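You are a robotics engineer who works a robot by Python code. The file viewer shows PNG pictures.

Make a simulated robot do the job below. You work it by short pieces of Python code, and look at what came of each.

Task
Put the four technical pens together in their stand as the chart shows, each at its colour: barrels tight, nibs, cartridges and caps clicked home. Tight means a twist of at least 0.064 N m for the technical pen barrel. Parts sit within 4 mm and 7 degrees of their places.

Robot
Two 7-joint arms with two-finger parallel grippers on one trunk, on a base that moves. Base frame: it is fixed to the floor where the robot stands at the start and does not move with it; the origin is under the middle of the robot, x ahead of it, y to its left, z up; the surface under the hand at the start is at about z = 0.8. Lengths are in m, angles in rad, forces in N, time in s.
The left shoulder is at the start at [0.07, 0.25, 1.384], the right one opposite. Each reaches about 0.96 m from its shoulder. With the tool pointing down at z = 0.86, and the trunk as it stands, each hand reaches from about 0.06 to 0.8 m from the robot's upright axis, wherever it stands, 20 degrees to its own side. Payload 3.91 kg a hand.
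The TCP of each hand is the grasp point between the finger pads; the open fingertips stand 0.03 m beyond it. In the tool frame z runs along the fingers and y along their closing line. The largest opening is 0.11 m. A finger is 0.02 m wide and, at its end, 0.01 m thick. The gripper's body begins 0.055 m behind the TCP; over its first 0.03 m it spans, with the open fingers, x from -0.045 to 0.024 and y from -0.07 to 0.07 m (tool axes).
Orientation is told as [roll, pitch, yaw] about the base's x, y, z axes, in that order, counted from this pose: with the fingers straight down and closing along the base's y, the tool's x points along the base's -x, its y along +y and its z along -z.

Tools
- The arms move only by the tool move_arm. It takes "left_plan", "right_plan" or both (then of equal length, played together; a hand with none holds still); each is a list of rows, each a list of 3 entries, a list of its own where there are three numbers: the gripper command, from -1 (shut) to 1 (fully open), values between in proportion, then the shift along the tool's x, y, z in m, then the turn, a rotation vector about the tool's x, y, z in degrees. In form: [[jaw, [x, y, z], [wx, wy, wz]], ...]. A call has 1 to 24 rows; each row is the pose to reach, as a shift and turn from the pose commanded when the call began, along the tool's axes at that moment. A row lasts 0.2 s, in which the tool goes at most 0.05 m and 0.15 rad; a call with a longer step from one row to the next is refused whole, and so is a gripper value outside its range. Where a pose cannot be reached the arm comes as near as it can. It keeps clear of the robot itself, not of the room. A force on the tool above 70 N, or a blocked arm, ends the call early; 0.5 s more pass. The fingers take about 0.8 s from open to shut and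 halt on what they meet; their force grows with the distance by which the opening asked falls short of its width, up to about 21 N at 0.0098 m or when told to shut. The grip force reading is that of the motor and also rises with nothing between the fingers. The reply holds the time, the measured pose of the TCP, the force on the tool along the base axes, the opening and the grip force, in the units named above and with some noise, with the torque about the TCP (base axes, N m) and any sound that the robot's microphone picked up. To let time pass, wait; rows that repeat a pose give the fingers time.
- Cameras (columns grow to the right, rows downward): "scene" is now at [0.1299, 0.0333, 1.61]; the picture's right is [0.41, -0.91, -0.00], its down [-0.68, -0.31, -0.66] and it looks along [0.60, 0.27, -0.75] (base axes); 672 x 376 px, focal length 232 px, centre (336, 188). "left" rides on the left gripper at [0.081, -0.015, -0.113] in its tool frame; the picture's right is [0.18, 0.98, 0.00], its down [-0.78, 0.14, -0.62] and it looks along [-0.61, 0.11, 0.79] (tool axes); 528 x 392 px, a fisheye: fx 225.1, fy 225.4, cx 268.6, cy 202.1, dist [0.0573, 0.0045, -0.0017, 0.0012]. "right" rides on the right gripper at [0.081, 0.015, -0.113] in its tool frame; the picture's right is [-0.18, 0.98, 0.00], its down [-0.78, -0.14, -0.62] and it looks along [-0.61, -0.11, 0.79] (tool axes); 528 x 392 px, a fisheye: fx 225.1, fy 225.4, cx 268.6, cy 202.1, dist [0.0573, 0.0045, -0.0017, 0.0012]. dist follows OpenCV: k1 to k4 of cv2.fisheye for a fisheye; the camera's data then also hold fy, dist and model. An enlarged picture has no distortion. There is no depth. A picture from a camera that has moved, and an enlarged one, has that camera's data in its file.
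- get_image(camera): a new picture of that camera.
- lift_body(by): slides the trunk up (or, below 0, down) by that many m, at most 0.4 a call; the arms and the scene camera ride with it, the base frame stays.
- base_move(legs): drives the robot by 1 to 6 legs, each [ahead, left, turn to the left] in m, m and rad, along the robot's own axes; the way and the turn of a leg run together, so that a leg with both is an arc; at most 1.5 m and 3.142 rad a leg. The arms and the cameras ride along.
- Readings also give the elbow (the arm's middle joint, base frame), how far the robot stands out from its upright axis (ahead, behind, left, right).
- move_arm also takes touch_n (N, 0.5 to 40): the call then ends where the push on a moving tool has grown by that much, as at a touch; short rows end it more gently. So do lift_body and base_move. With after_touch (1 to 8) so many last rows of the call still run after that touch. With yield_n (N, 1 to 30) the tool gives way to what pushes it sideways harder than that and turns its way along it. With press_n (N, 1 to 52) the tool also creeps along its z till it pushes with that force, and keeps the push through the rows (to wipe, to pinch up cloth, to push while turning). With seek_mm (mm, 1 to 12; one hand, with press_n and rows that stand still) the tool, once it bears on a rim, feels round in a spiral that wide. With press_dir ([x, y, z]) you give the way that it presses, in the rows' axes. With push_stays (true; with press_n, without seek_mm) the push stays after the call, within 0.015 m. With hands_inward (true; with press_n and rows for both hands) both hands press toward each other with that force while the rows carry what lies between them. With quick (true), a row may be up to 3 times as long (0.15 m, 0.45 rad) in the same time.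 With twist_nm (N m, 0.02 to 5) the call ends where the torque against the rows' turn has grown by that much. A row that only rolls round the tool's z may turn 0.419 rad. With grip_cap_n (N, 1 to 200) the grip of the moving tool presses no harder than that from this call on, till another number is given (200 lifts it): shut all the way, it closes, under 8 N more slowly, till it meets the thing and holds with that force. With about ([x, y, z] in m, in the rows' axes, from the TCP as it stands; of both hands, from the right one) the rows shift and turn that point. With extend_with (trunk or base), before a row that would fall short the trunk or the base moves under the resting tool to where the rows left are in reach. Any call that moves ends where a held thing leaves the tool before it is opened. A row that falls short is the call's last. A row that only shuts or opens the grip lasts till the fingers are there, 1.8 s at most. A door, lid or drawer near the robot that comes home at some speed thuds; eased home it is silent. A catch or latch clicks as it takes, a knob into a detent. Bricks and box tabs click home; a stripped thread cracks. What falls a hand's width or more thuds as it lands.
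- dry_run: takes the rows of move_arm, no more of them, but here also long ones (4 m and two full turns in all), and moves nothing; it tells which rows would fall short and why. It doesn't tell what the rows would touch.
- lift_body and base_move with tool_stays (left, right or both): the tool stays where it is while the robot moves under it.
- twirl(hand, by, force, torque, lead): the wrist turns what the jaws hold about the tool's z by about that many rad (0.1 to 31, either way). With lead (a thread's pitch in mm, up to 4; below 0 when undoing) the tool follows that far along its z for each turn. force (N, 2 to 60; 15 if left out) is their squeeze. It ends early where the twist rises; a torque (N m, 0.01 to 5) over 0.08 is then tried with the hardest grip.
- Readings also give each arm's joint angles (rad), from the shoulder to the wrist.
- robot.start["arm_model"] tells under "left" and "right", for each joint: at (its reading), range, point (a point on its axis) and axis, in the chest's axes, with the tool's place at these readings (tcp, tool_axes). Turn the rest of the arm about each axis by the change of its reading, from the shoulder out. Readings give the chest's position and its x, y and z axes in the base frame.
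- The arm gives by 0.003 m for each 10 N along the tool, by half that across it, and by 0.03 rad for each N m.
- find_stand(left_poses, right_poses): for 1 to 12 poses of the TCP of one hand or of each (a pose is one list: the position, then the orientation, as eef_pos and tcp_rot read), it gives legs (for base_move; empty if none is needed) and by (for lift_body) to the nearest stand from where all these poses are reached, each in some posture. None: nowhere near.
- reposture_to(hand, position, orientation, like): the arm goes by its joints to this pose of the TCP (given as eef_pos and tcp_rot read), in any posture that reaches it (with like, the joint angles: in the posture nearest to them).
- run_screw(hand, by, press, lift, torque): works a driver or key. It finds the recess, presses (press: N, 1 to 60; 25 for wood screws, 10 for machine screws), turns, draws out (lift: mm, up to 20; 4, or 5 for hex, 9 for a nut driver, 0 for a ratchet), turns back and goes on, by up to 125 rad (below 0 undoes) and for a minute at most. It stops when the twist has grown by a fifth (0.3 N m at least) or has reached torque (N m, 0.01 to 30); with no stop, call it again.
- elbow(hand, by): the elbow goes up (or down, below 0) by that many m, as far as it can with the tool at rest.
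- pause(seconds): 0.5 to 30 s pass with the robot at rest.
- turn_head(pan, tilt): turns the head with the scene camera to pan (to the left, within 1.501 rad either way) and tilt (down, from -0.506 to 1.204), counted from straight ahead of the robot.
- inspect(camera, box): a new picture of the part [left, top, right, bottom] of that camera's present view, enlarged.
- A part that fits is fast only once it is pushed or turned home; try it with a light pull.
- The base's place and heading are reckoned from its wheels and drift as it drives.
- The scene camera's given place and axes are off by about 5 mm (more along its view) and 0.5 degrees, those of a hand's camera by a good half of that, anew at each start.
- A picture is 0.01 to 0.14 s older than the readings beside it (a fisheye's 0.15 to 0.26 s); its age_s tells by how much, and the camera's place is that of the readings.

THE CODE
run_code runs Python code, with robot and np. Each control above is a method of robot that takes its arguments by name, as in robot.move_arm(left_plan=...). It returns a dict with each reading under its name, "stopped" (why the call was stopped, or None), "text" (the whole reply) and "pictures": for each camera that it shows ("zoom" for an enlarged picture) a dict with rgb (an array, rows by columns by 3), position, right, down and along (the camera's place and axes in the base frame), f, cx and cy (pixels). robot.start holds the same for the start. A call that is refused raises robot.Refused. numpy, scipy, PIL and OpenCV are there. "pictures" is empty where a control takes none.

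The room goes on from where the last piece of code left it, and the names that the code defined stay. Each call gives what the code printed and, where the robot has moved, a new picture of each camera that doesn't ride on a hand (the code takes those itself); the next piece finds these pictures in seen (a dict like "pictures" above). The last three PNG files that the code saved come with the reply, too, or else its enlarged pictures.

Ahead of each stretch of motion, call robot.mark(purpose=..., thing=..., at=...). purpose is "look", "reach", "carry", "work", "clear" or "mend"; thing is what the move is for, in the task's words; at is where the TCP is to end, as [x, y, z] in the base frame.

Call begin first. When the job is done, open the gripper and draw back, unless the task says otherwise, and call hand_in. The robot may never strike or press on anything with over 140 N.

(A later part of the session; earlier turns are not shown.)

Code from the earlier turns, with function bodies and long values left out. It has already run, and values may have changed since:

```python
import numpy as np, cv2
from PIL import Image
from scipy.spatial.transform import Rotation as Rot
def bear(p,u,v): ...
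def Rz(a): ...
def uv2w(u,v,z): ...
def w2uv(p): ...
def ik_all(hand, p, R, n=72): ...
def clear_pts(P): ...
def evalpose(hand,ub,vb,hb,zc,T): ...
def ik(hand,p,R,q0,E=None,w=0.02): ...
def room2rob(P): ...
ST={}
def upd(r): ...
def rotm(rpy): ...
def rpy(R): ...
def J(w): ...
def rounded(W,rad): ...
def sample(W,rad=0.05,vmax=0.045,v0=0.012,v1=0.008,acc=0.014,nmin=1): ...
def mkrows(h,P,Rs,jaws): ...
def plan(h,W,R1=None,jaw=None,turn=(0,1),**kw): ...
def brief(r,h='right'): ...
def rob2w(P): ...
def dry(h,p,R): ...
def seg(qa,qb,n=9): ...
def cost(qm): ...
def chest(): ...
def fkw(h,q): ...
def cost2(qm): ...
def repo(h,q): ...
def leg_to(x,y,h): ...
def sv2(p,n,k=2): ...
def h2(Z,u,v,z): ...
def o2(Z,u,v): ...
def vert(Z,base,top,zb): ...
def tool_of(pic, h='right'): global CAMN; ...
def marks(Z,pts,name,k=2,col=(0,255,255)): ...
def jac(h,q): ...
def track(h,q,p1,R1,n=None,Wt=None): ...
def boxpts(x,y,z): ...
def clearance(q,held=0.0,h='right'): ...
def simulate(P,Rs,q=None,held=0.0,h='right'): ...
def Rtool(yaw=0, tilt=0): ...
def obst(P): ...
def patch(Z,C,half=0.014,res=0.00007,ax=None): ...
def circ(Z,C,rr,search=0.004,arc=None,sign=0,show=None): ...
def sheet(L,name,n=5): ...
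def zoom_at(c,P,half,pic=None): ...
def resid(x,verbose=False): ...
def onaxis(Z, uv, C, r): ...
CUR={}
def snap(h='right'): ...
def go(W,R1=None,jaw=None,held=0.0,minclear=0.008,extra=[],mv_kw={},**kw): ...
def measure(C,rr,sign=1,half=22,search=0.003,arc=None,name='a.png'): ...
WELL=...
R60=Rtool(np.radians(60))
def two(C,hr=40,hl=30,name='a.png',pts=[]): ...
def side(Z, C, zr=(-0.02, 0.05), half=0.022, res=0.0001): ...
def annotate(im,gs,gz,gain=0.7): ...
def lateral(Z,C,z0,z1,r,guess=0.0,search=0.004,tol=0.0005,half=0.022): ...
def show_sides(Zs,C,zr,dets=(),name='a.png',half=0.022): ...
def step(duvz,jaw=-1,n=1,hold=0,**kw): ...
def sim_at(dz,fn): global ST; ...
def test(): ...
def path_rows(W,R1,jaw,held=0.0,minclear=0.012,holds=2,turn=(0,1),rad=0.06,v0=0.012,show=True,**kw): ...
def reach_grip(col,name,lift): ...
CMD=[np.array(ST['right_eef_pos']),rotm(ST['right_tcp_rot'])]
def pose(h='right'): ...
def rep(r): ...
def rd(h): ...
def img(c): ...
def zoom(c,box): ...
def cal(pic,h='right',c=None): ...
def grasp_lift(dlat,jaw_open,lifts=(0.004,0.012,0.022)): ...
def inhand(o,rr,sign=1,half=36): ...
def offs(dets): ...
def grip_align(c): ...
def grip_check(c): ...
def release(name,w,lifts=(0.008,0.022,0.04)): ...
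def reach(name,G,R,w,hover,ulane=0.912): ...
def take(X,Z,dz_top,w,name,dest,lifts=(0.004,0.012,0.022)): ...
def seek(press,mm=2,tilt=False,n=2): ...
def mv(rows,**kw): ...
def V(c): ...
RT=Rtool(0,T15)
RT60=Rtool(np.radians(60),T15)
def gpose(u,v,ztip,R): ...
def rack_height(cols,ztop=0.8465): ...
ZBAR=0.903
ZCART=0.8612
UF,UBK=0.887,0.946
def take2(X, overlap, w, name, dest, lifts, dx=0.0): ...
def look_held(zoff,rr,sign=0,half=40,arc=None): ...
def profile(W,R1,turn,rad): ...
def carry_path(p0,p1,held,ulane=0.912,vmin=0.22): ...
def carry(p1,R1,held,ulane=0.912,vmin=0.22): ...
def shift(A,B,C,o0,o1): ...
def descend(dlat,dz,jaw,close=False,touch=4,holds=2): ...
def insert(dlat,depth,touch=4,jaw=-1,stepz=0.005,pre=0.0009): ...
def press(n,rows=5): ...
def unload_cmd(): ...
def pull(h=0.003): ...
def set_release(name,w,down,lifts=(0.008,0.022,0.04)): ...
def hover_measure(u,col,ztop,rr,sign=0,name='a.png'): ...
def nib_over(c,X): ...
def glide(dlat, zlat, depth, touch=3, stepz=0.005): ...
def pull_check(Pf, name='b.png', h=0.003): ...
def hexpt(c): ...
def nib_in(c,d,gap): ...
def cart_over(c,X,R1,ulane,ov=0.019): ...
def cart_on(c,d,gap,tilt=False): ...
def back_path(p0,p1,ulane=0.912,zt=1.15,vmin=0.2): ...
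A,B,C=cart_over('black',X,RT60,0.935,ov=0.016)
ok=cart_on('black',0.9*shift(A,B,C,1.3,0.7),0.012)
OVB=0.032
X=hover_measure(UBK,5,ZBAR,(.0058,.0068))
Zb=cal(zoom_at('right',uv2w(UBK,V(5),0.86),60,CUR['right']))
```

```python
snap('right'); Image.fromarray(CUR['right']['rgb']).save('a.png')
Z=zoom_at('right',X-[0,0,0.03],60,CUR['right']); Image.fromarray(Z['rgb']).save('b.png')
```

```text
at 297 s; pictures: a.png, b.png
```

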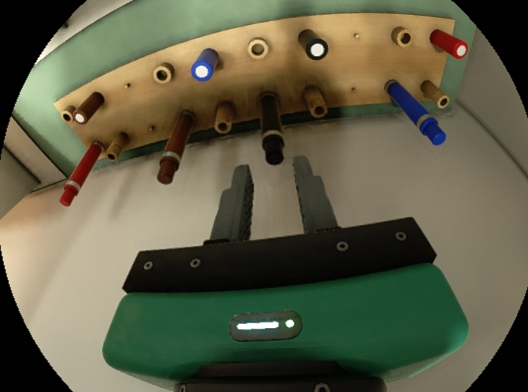

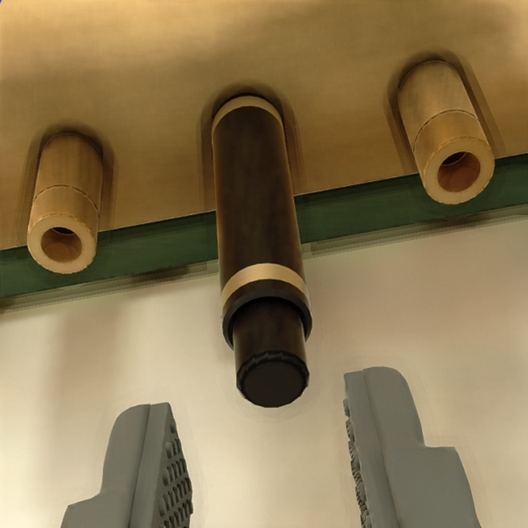

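```python
dest=gpose(*WELL['black'],1.0035,RT60)
r=take2(X,OVB,0.03,'black barrel',dest,(0.004,0.014,0.028,0.04))
Image.fromarray(CUR['right']['rgb']).save('b.png')
Xh,Z=look_held(OVB,(.0058,.0068),half=60)
```

```text
t 299.7 | cmd [0.9365, 0.233, 0.9005] read-cmd [0.0, -1.3, -0.5] drot [0.003, -0.001, 0.002] F [-0.8, -0.2, 0.3] T [-0.01, 0.01, 0.0] w 0.0297 g 0.0
t 301.4 | cmd [0.9365, 0.233, 0.9405] read-cmd [1.1, -1.5, -1.0] drot [0.005, 0.001, 0.002] F [-0.5, -0.6, -0.3] T [-0.02, 0.02, -0.02] w 0.0176 g 21.0
held top from fingertip [-0.55  0.25 32.  ] r 6.14
at 301 s; pictures: scene, b.png, a.png
```

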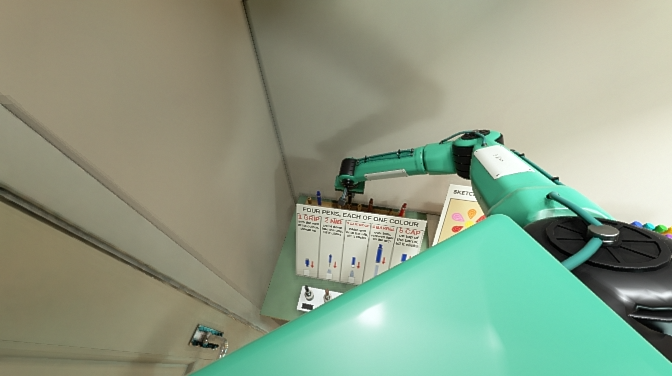

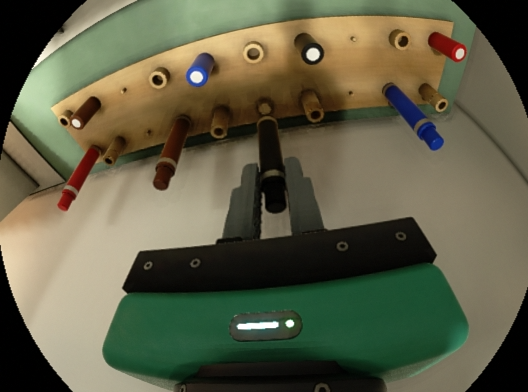

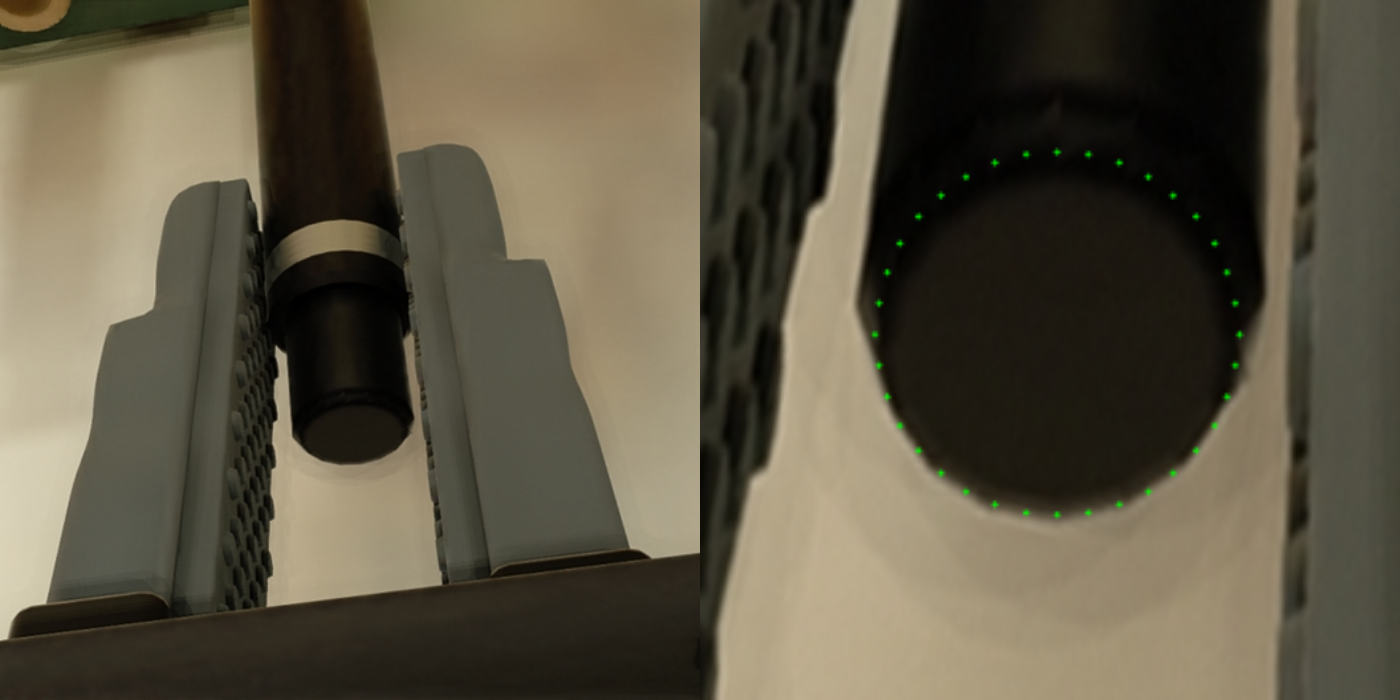

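```python
r=carry(gpose(*(WELL['black']+[0.0005,-0.0003]),1.005,RT60),RT60,0.093,ulane=0.935,vmin=0.26)
C=uv2w(*WELL['black'],0.93); A,B=two(C,60,60,'b.png'); show_sides((A,B),C,(-0.04,0.04),half=0.025,name='c.png')
```

```text
18 rows upper:92w fore:54w wrist:35w body:26w cam:22c fing:37w held:27c lim:0.23 q [1.05, 0.48, -1.93, 2.17, 0.58, -1.36, 1.48]
t 305.5 | cmd [0.5446, 0.3085, 1.034] read-cmd [-1.0, -2.2, -3.7] drot [0.007, -0.003, -0.003] F [-0.5, 0.1, 0.5] T [-0.01, 0.04, 0.0] w 0.0176 g 20.8
at 306 s; pictures: scene, b.png, c.png
```

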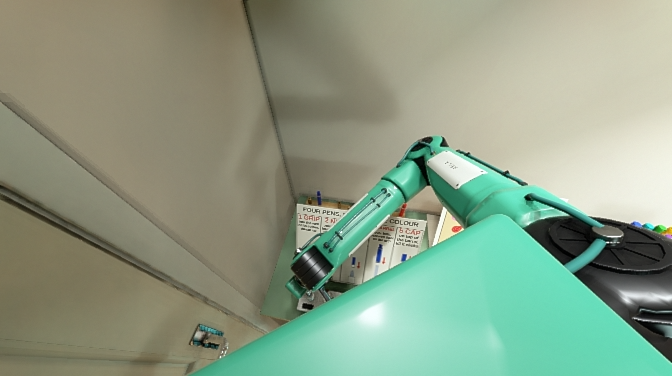

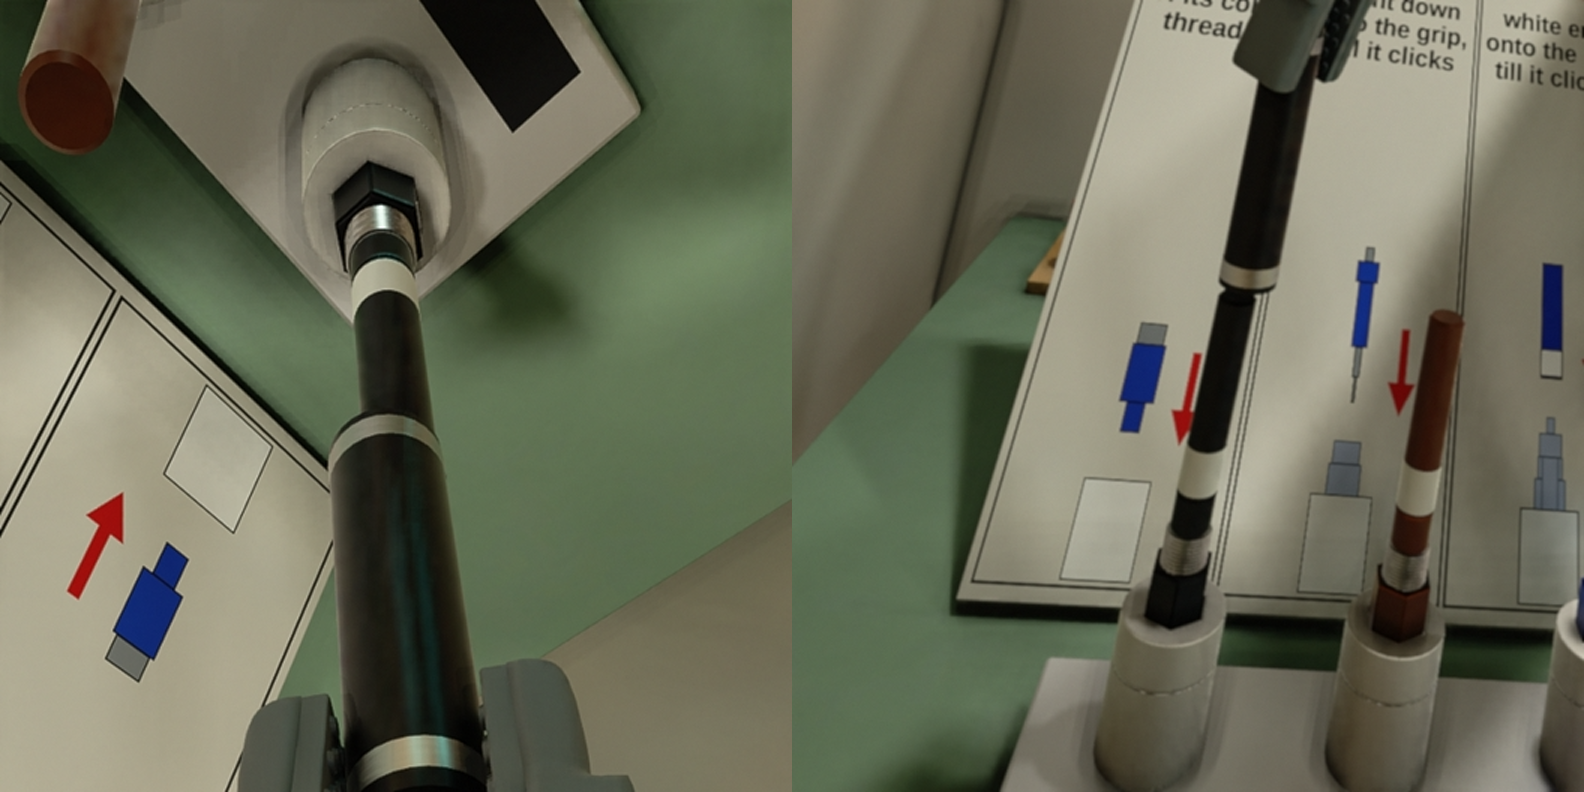

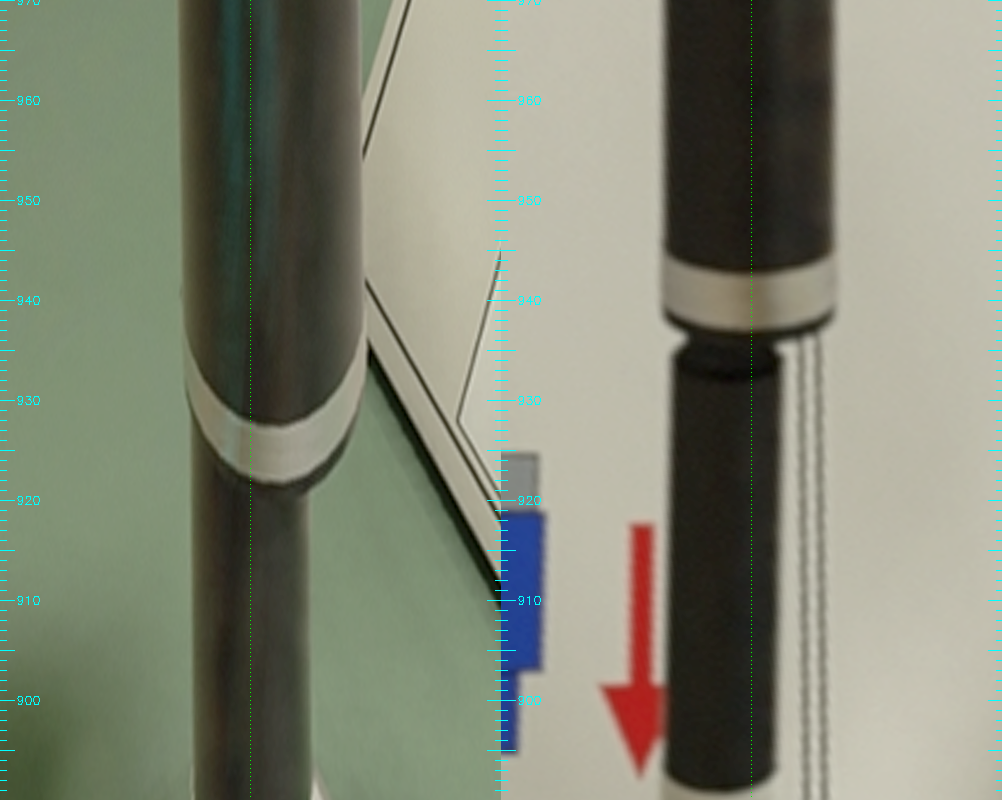

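```python
d=shift(A,B,C,2.6,2.25)*0.92
p,R=pose(); n=4
P=[p+d*(i+1)/n-[0,0,0.0012*(i+1)/n] for i in range(n)]; P+=[P[-1]]*2
r=mv(mkrows('right',P,[R]*len(P),[-1]*len(P)))
A,B=two(C,60,60,'b.png'); show_sides((A,B),C,(-0.04,0.04),half=0.025,name='c.png')
```

```text
shift [-1.59  2.25  0.  ]
t 306.8 | cmd [0.5432, 0.3105, 1.0328] read-cmd [0.0, -1.6, -2.6] drot [0.007, -0.003, -0.003] F [0.3, 0.1, 0.4] T [-0.02, 0.04, 0.01] w 0.0176 g 20.7
at 307 s; pictures: scene, b.png, c.png
```

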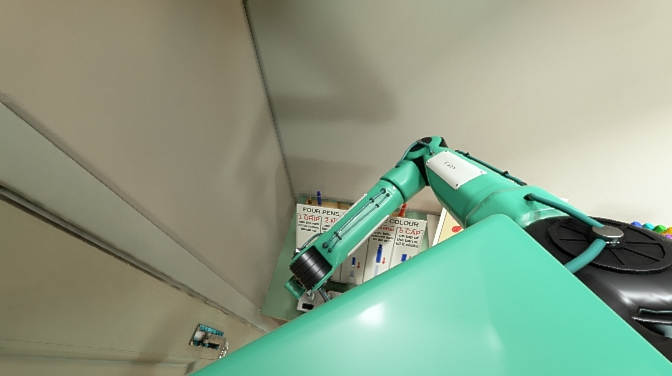

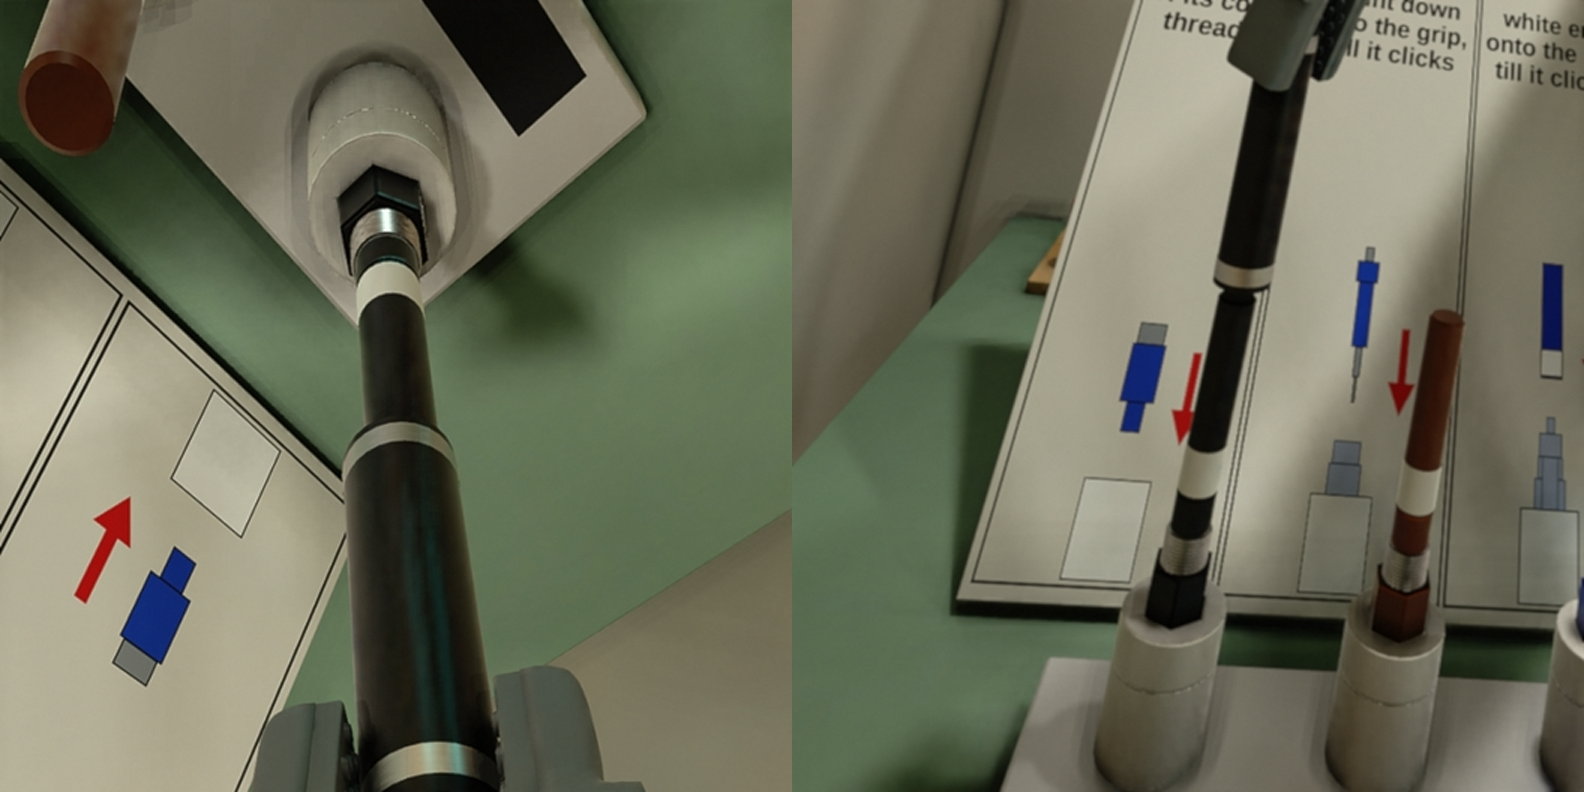

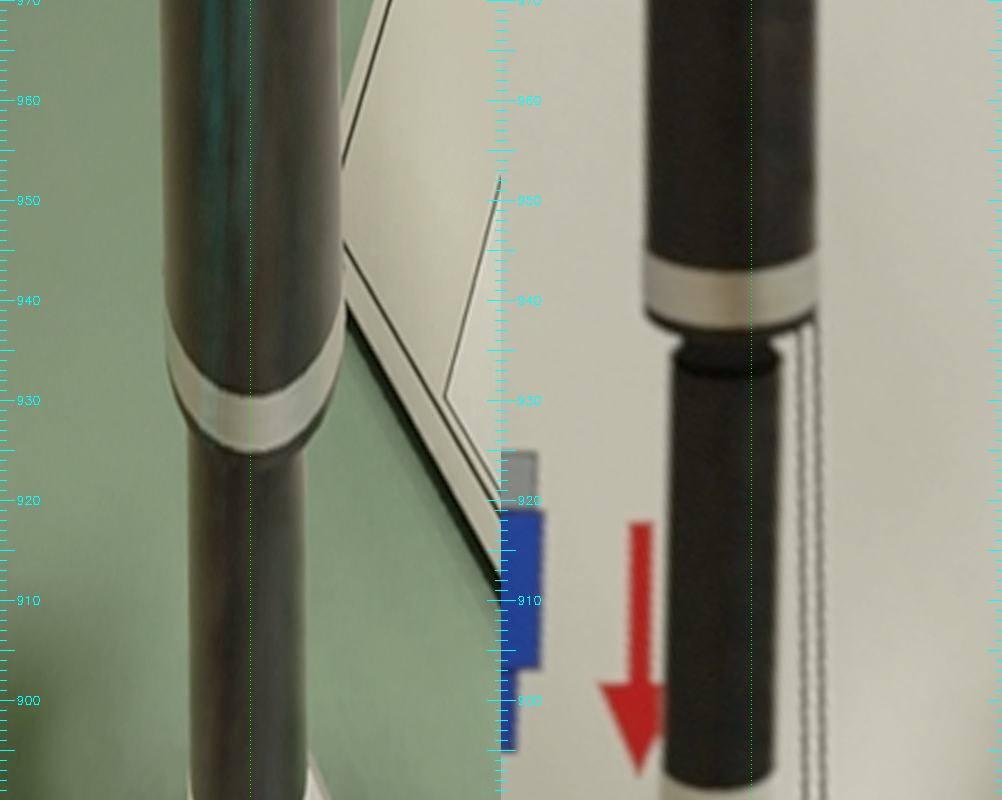

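```python
def slide(d,depth,touch=3,slow=0.008):
    p,R=pose(); zs=list(np.arange(0.002,slow+1e-6,0.002)); n=int(np.ceil((depth-slow)/0.005)); zs+=list(slow+(depth-slow)*(np.arange(n)+1)/n)
    P=[p+np.r_[d[:2],0]*min(1,z/0.003)-[0,0,z] for z in zs]; P+=[P[-1]]
    z0=ST['right_eef_pos'][2]; r=mv(mkrows('right',P,[R]*len(P),[-1]*len(P)),touch_n=touch); went=z0-r['right_eef_pos'][2]; print('went',round(went*1e3,1)); return r,went
d=shift(A,B,C,0.9,0.35)*0.8
r,went=slide(d,0.064)
C=uv2w(*WELL['black'],0.875); A,B=two(C,45,45,'b.png'); show_sides((A,B),C,(-0.03,0.04),half=0.025,name='c.png')
```

```text
shift [-0.86  0.35  0.  ]
t 310.6 | cmd [0.5425, 0.3108, 0.9688] read-cmd [-0.6, -1.4, -0.9] drot [0.007, -0.003, -0.003] F [0.2, -0.2, -0.4] T [0.0, -0.01, -0.01] w 0.0171 g 20.6
went 62.3
at 311 s; pictures: scene, b.png, c.png
```

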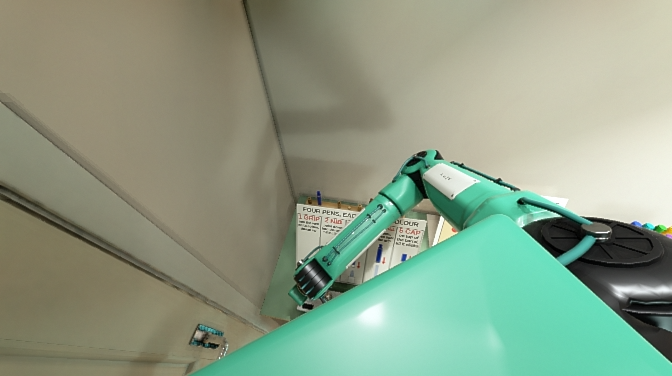

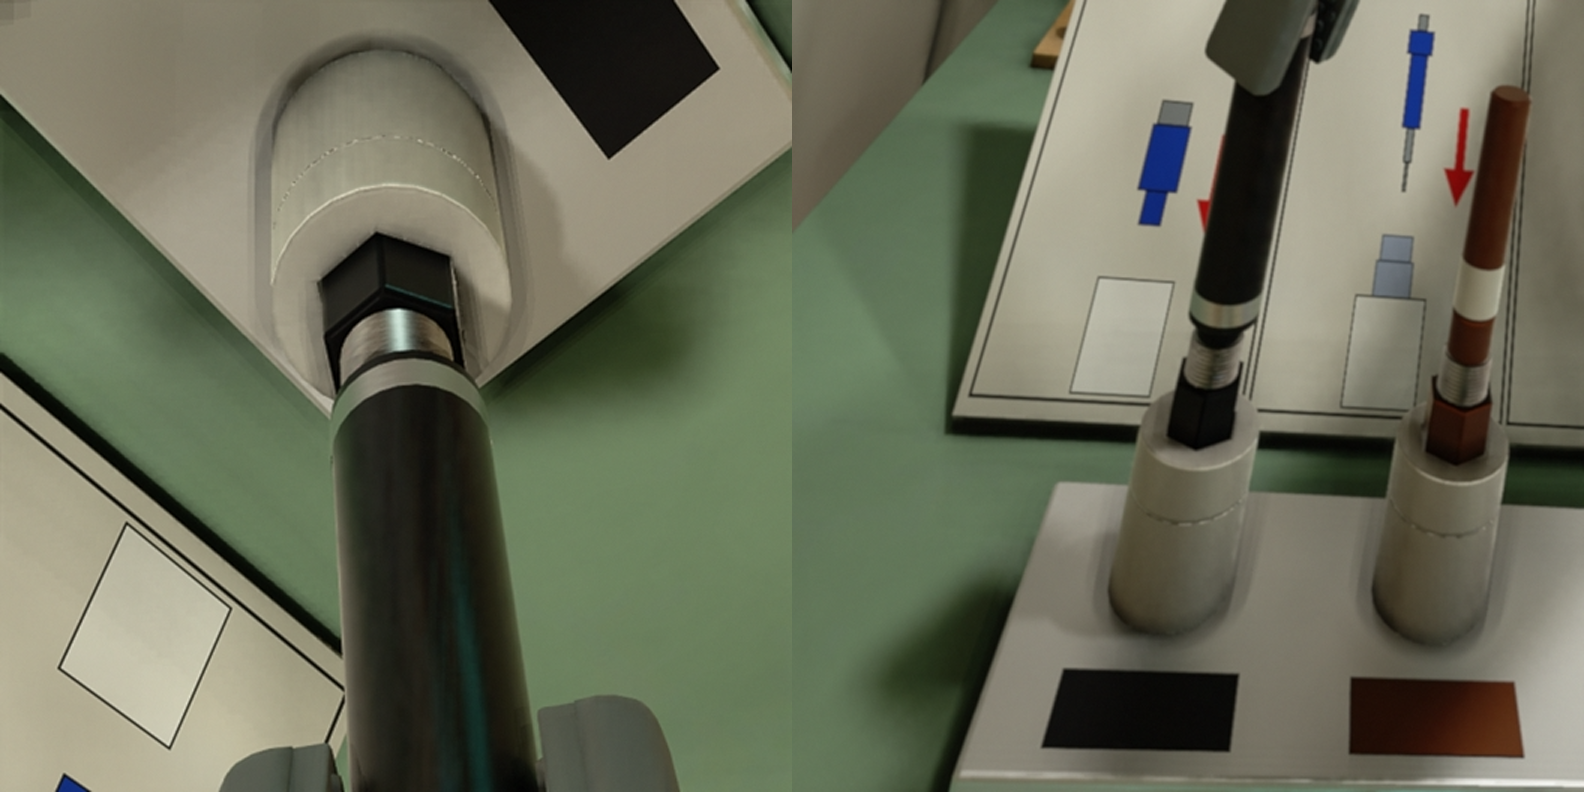

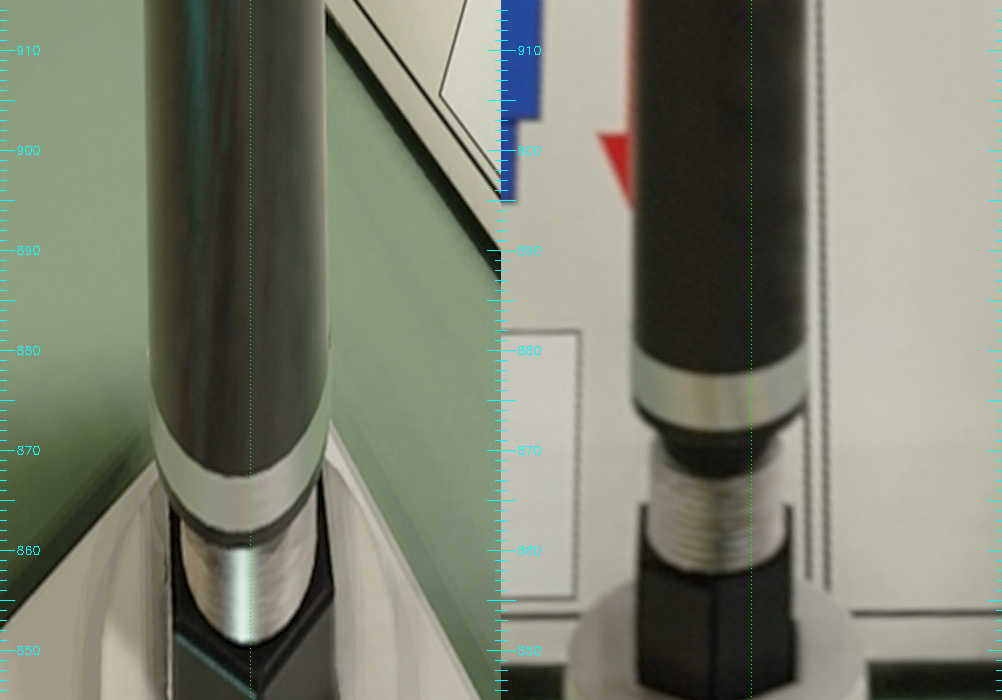

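```python
d=shift(A,B,C,-0.85,0.3)*0.7
r,went=glide(d,0.003,0.016,touch=2.5,stepz=0.0015)
A,B=two(C,45,45,'b.png'); show_sides((A,B),C,(-0.03,0.04),half=0.025,name='c.png')
```

```text
shift [1.29 0.3  0.  ]
t 313.0 | cmd [0.5434, 0.311, 0.9579] read-cmd [-0.1, -1.9, -0.9] drot [0.007, -0.003, -0.003] F [-0.3, 0.6, -0.6] T [-0.04, -0.01, 0.02] w 0.0171 g 21.0
   >> stopped in row 9 (right hand): the force on the tool changed by as much as was asked; the commanded pose now lies on the row's line, as far along as the tool got
went 10.9
at 313 s; pictures: scene, b.png, c.png
```

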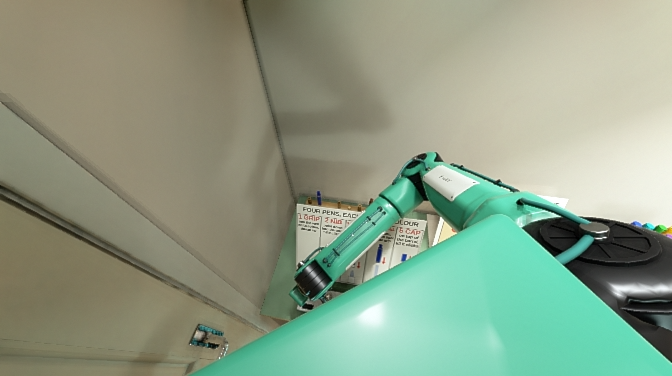

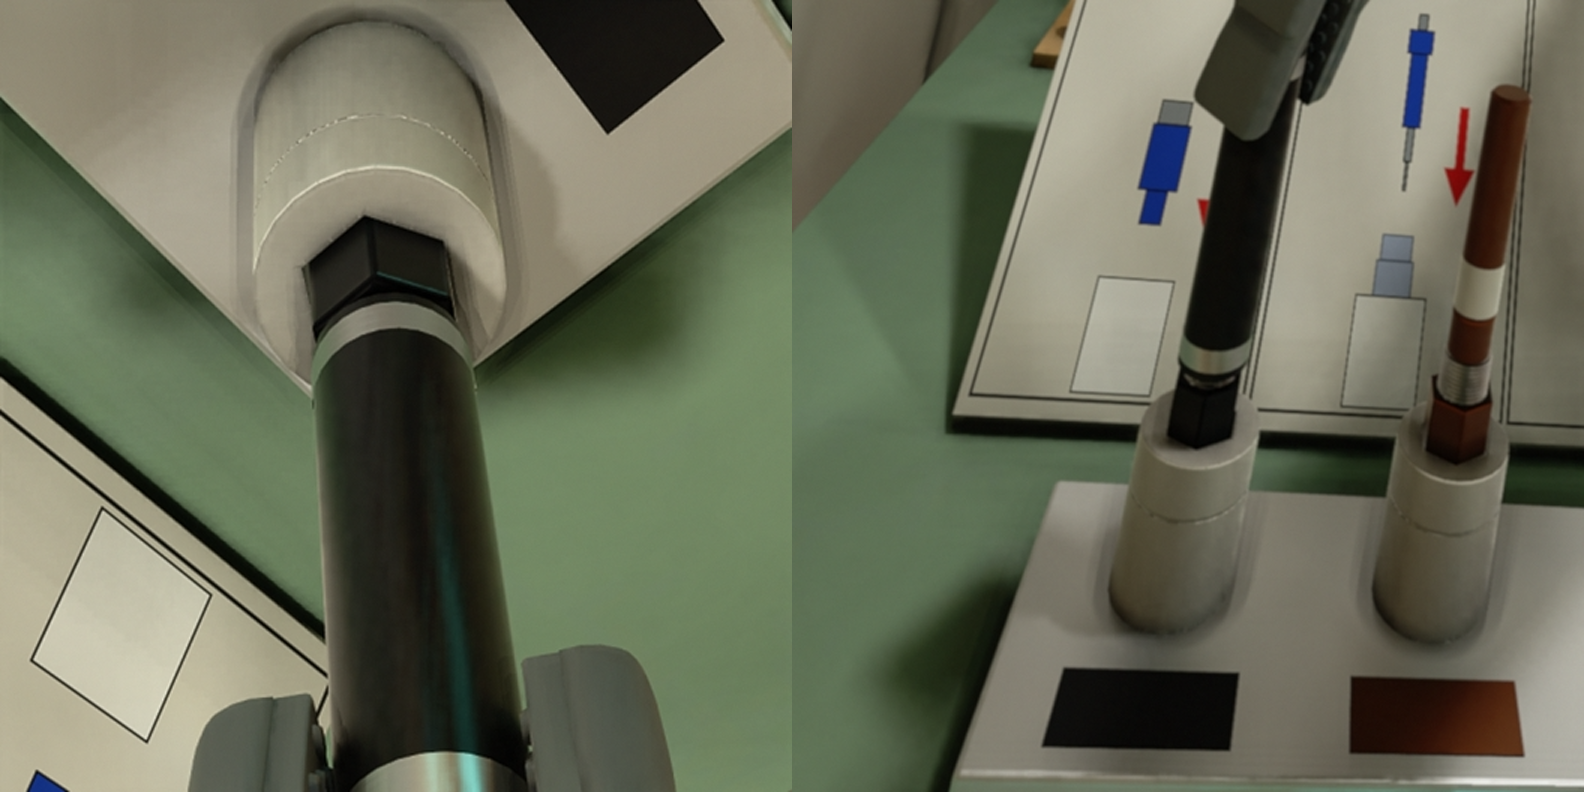

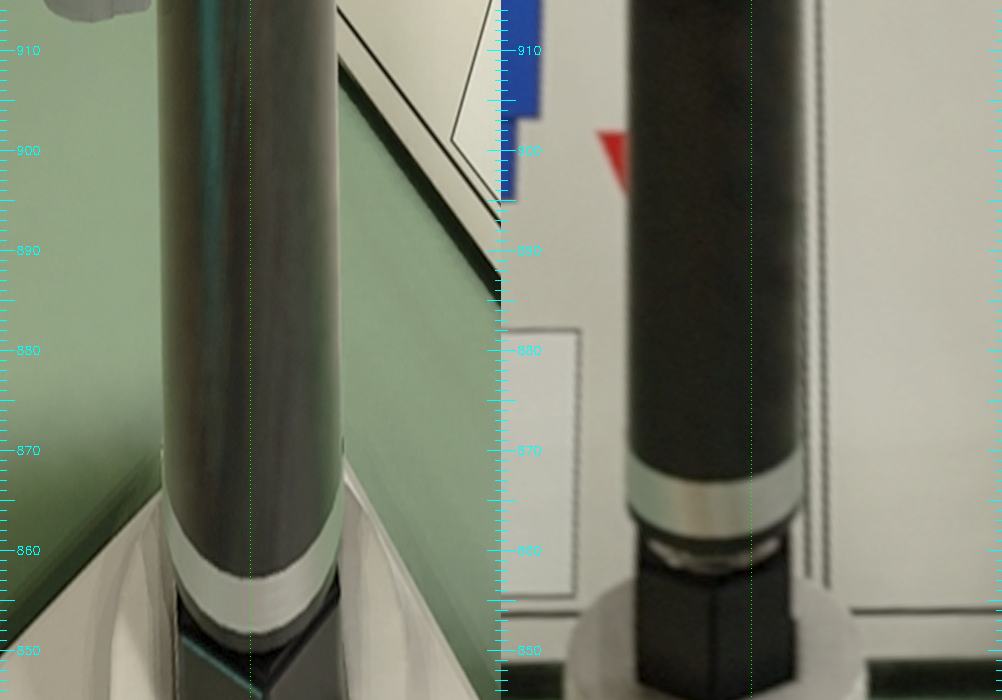

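```python
def upright(name,R1,ztcp=0.948,off=np.zeros(3),w=0.026):
    p,R=pose(); tip=p+0.03*R[:,2]+off; p1=np.r_[tip[:2],ztcp]
    robot.mark(purpose='work',thing=name,at=p1.tolist())
    rv=Rot.from_matrix(R1@R.T).as_rotvec(); n=max(4,int(np.ceil(np.linalg.norm(rv)/0.1))); t=np.sin(np.arange(1,n+1)/n*np.pi/2)
    P=[p]+[p+(p1-p)*k for k in t]+[p1]*2; Rs=[R]+[Rot.from_rotvec(rv*k).as_matrix()@R for k in t]+[R1]*2
    print(simulate(P,Rs)[1])
    return mv(mkrows('right',P,Rs,[J(w)]*len(P)))
def post_check(ztop,name='a.png'):
    p,R=rd('right'); C_=p+R[:,2]*((ztop-p[2])/R[2,2]); Z=cal(zoom_at('right',C_-[0,0,0.02],75,CUR['right'])); sh=[]
    X_,r_,s=circ(Z,C_,(.0058,.0068),0.003,show=sh); print('post top from tool axis',np.round(w2uv(X_-C_)*1e3,2),'tool xy',np.round((R.T@(X_-C_))[:2]*1e3,2),'r',round(r_*1e3,2))
    Image.fromarray(np.hstack([cv2.resize(Z['rgb'],(700,700)),cv2.resize(sh[0],(700,700))])).save(name); return X_-C_
r=upright('black barrel',R60)
o=post_check(0.959)
C=uv2w(*WELL['black'],0.91); A,B=two(C,70,70,'b.png'); show_sides((A,B),C,(-0.065,0.065),half=0.025,name='c.png')
print(r['text'])
```

```text
upper:124c fore:118c wrist:140c body:89c cam:200c fing:96c held:120c lim:0.52
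t 314.8 | cmd [0.5472, 0.3178, 0.948] read-cmd [-0.7, -0.5, 0.2] drot [0.01, -0.0, -0.0] F [1.3, 0.1, -0.9] T [0.0, -0.02, -0.02] w 0.026 g 0.1
post top from tool axis [ 0.93 -1.44  0.  ] tool xy [ 0.78 -1.53] r 7.03
clock: 314.8
left_eef_pos: [0.3229, 0.3239, 1.0848]
left_tcp_rot: [-0.008, -1.082, -0.165]
left_wrist_force: [0.2, 0.4, -0.2]
left_mean force: [0.02, -0.21, -0.18]
left_torque: [0.02, 0.03, 0.01]
left_gripper_width: 0.1098
left_grip_force: 0.0
left_joint angles: [-0.841, 0.572, -0.604, 2.4, 0.061, -0.351, -0.208]
left_elbow: [-0.2059, 0.3889, 1.2455]
right_eef_pos: [0.5176, 0.3625, 0.9482]
right_tcp_rot: [0.004, -0.009, 1.132]
right_wrist_force: [1.3, 0.1, -0.9]
right_mean force: [0.38, -0.24, 0.21]
right_torque: [0.0, -0.02, -0.02]
right_gripper_width: 0.026
right_grip_force: 0.1
right_joint angles: [0.984, 0.391, -1.932, 1.861, 0.831, -1.234, 1.288]
right_elbow: [0.7671, 0.1197, 1.2715]
right joints allow a turn about the tool's z of: [2.967, -4.712]
trunk travel left (down, up): [-0.921, 0.019]
robot x, y, heading: [0.2238, 0.1621, 0.716]
stands out: [0.459, 0.29, 0.541, 0.459]
chest position: [0.2282, 0.1611, 1.4844]
chest axes: [[0.754, 0.6569, -0.0015], [-0.6569, 0.754, -0.0004], [0.0009, 0.0012, 1.0]]
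head pan, tilt: [-0.449, 0.899]
at 315 s; pictures: scene, a.png, b.png, c.png
```

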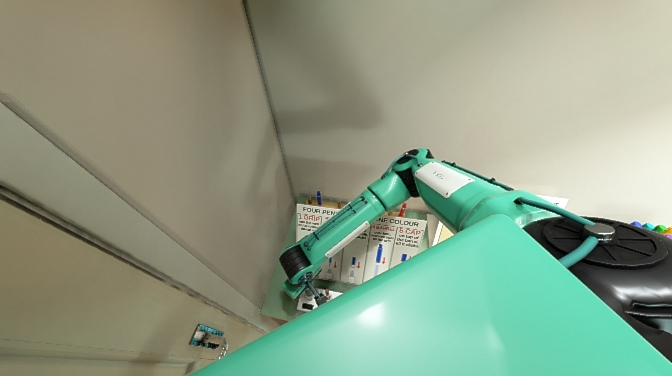

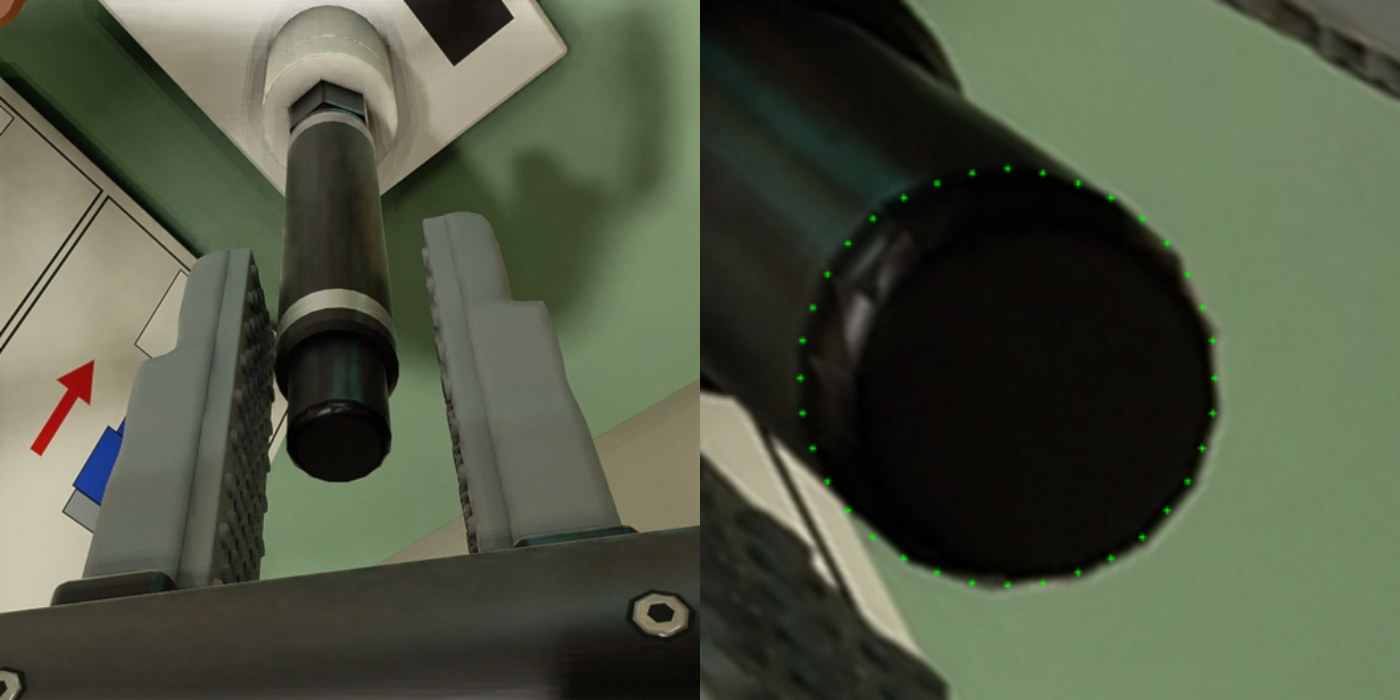

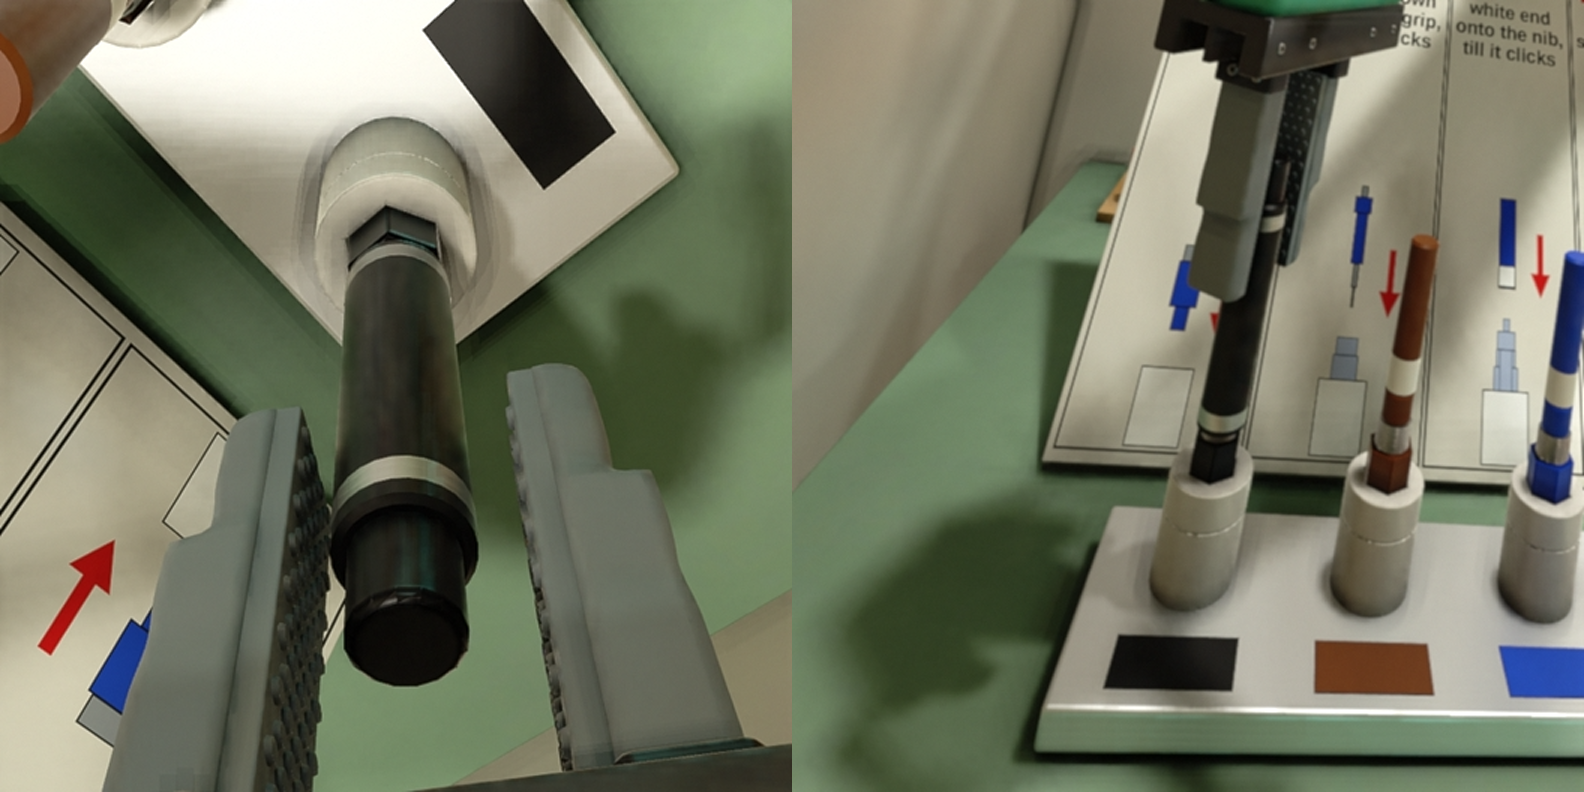

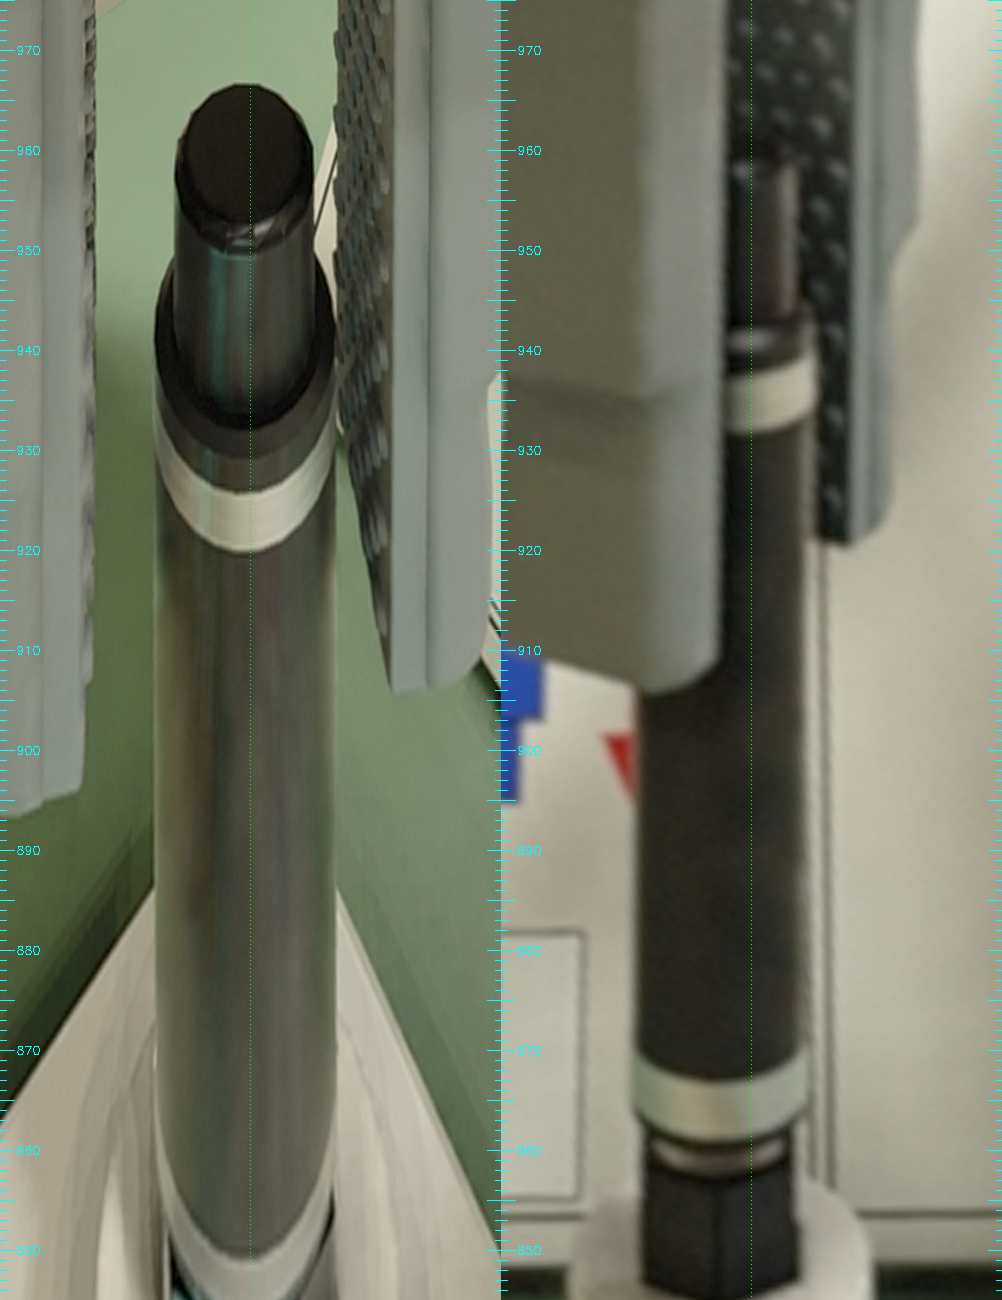

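```python
p,R=pose(); d=R@np.array([0.0001,-0.0015,0])
r=mv(mkrows('right',[p+d*0.5,p+d],[R]*2,[J(0.026)]*2))
snap('left'); ZL0=zoom_at('left',uv2w(*WELL['black'],0.862),18,CUR['left'])
r=robot.twirl(hand='right',by=20,force=12,torque=0.08,lead=1.5); upd(r); print(r['text']); print(r['stopped'])
CMD[0],CMD[1]=rd('right'); snap()
snap('left'); ZL1=zoom_at('left',uv2w(*WELL['black'],0.862),18,CUR['left'])
Image.fromarray(np.hstack([ZL0['rgb'][::-1,::-1],ZL1['rgb'][::-1,::-1]])).save('a.png'); Image.fromarray(CUR['right']['rgb']).save('b.png')
```

```text
t 315.3 | cmd [0.5485, 0.3169, 0.948] read-cmd [0.1, -1.0, -1.9] drot [-0.001, -0.0, 0.002] F [-0.1, -0.2, 0.5] T [-0.03, -0.01, 0.0] w 0.026 g 0.1
clock: 373.9
left_eef_pos: [0.3221, 0.3241, 1.0839]
left_tcp_rot: [-0.007, -1.087, -0.167]
left_wrist_force: [0.5, -1.1, -0.1]
left_mean force: [0.13, 0.03, 0.03]
left_torque: [0.0, 0.02, 0.01]
left_gripper_width: 0.1098
left_grip_force: 0.0
left_joint angles: [-0.84, 0.574, -0.604, 2.4, 0.061, -0.353, -0.208]
left_elbow: [-0.2057, 0.3914, 1.2437]
right_eef_pos: [0.5184, 0.3605, 0.9431]
right_tcp_rot: [0.007, -0.001, -1.51]
right_wrist_force: [-0.5, -0.4, -0.7]
right_mean force: [-0.06, -0.11, -0.13]
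right_torque: [0.0, 0.01, 0.02]
right_gripper_width: 0.0283
right_grip_force: 0.1
right_joint angles: [-0.206, -0.166, -0.429, 1.85, -0.241, -1.717, 2.587]
right_elbow: [0.3501, 0.0296, 1.0998]
trunk travel left (down, up): [-0.92, 0.02]
robot x, y, heading: [0.2238, 0.1621, 0.716]
stands out: [0.438, 0.29, 0.542, 0.317]
chest position: [0.2272, 0.1601, 1.4856]
chest axes: [[0.754, 0.6569, -0.0004], [-0.6569, 0.754, -0.0011], [-0.0004, 0.0011, 1.0]]
head pan, tilt: [-0.449, 0.899]
fingers rolled: 18.326
strokes: 7
None
at 374 s; pictures: scene, a.png, b.png
```

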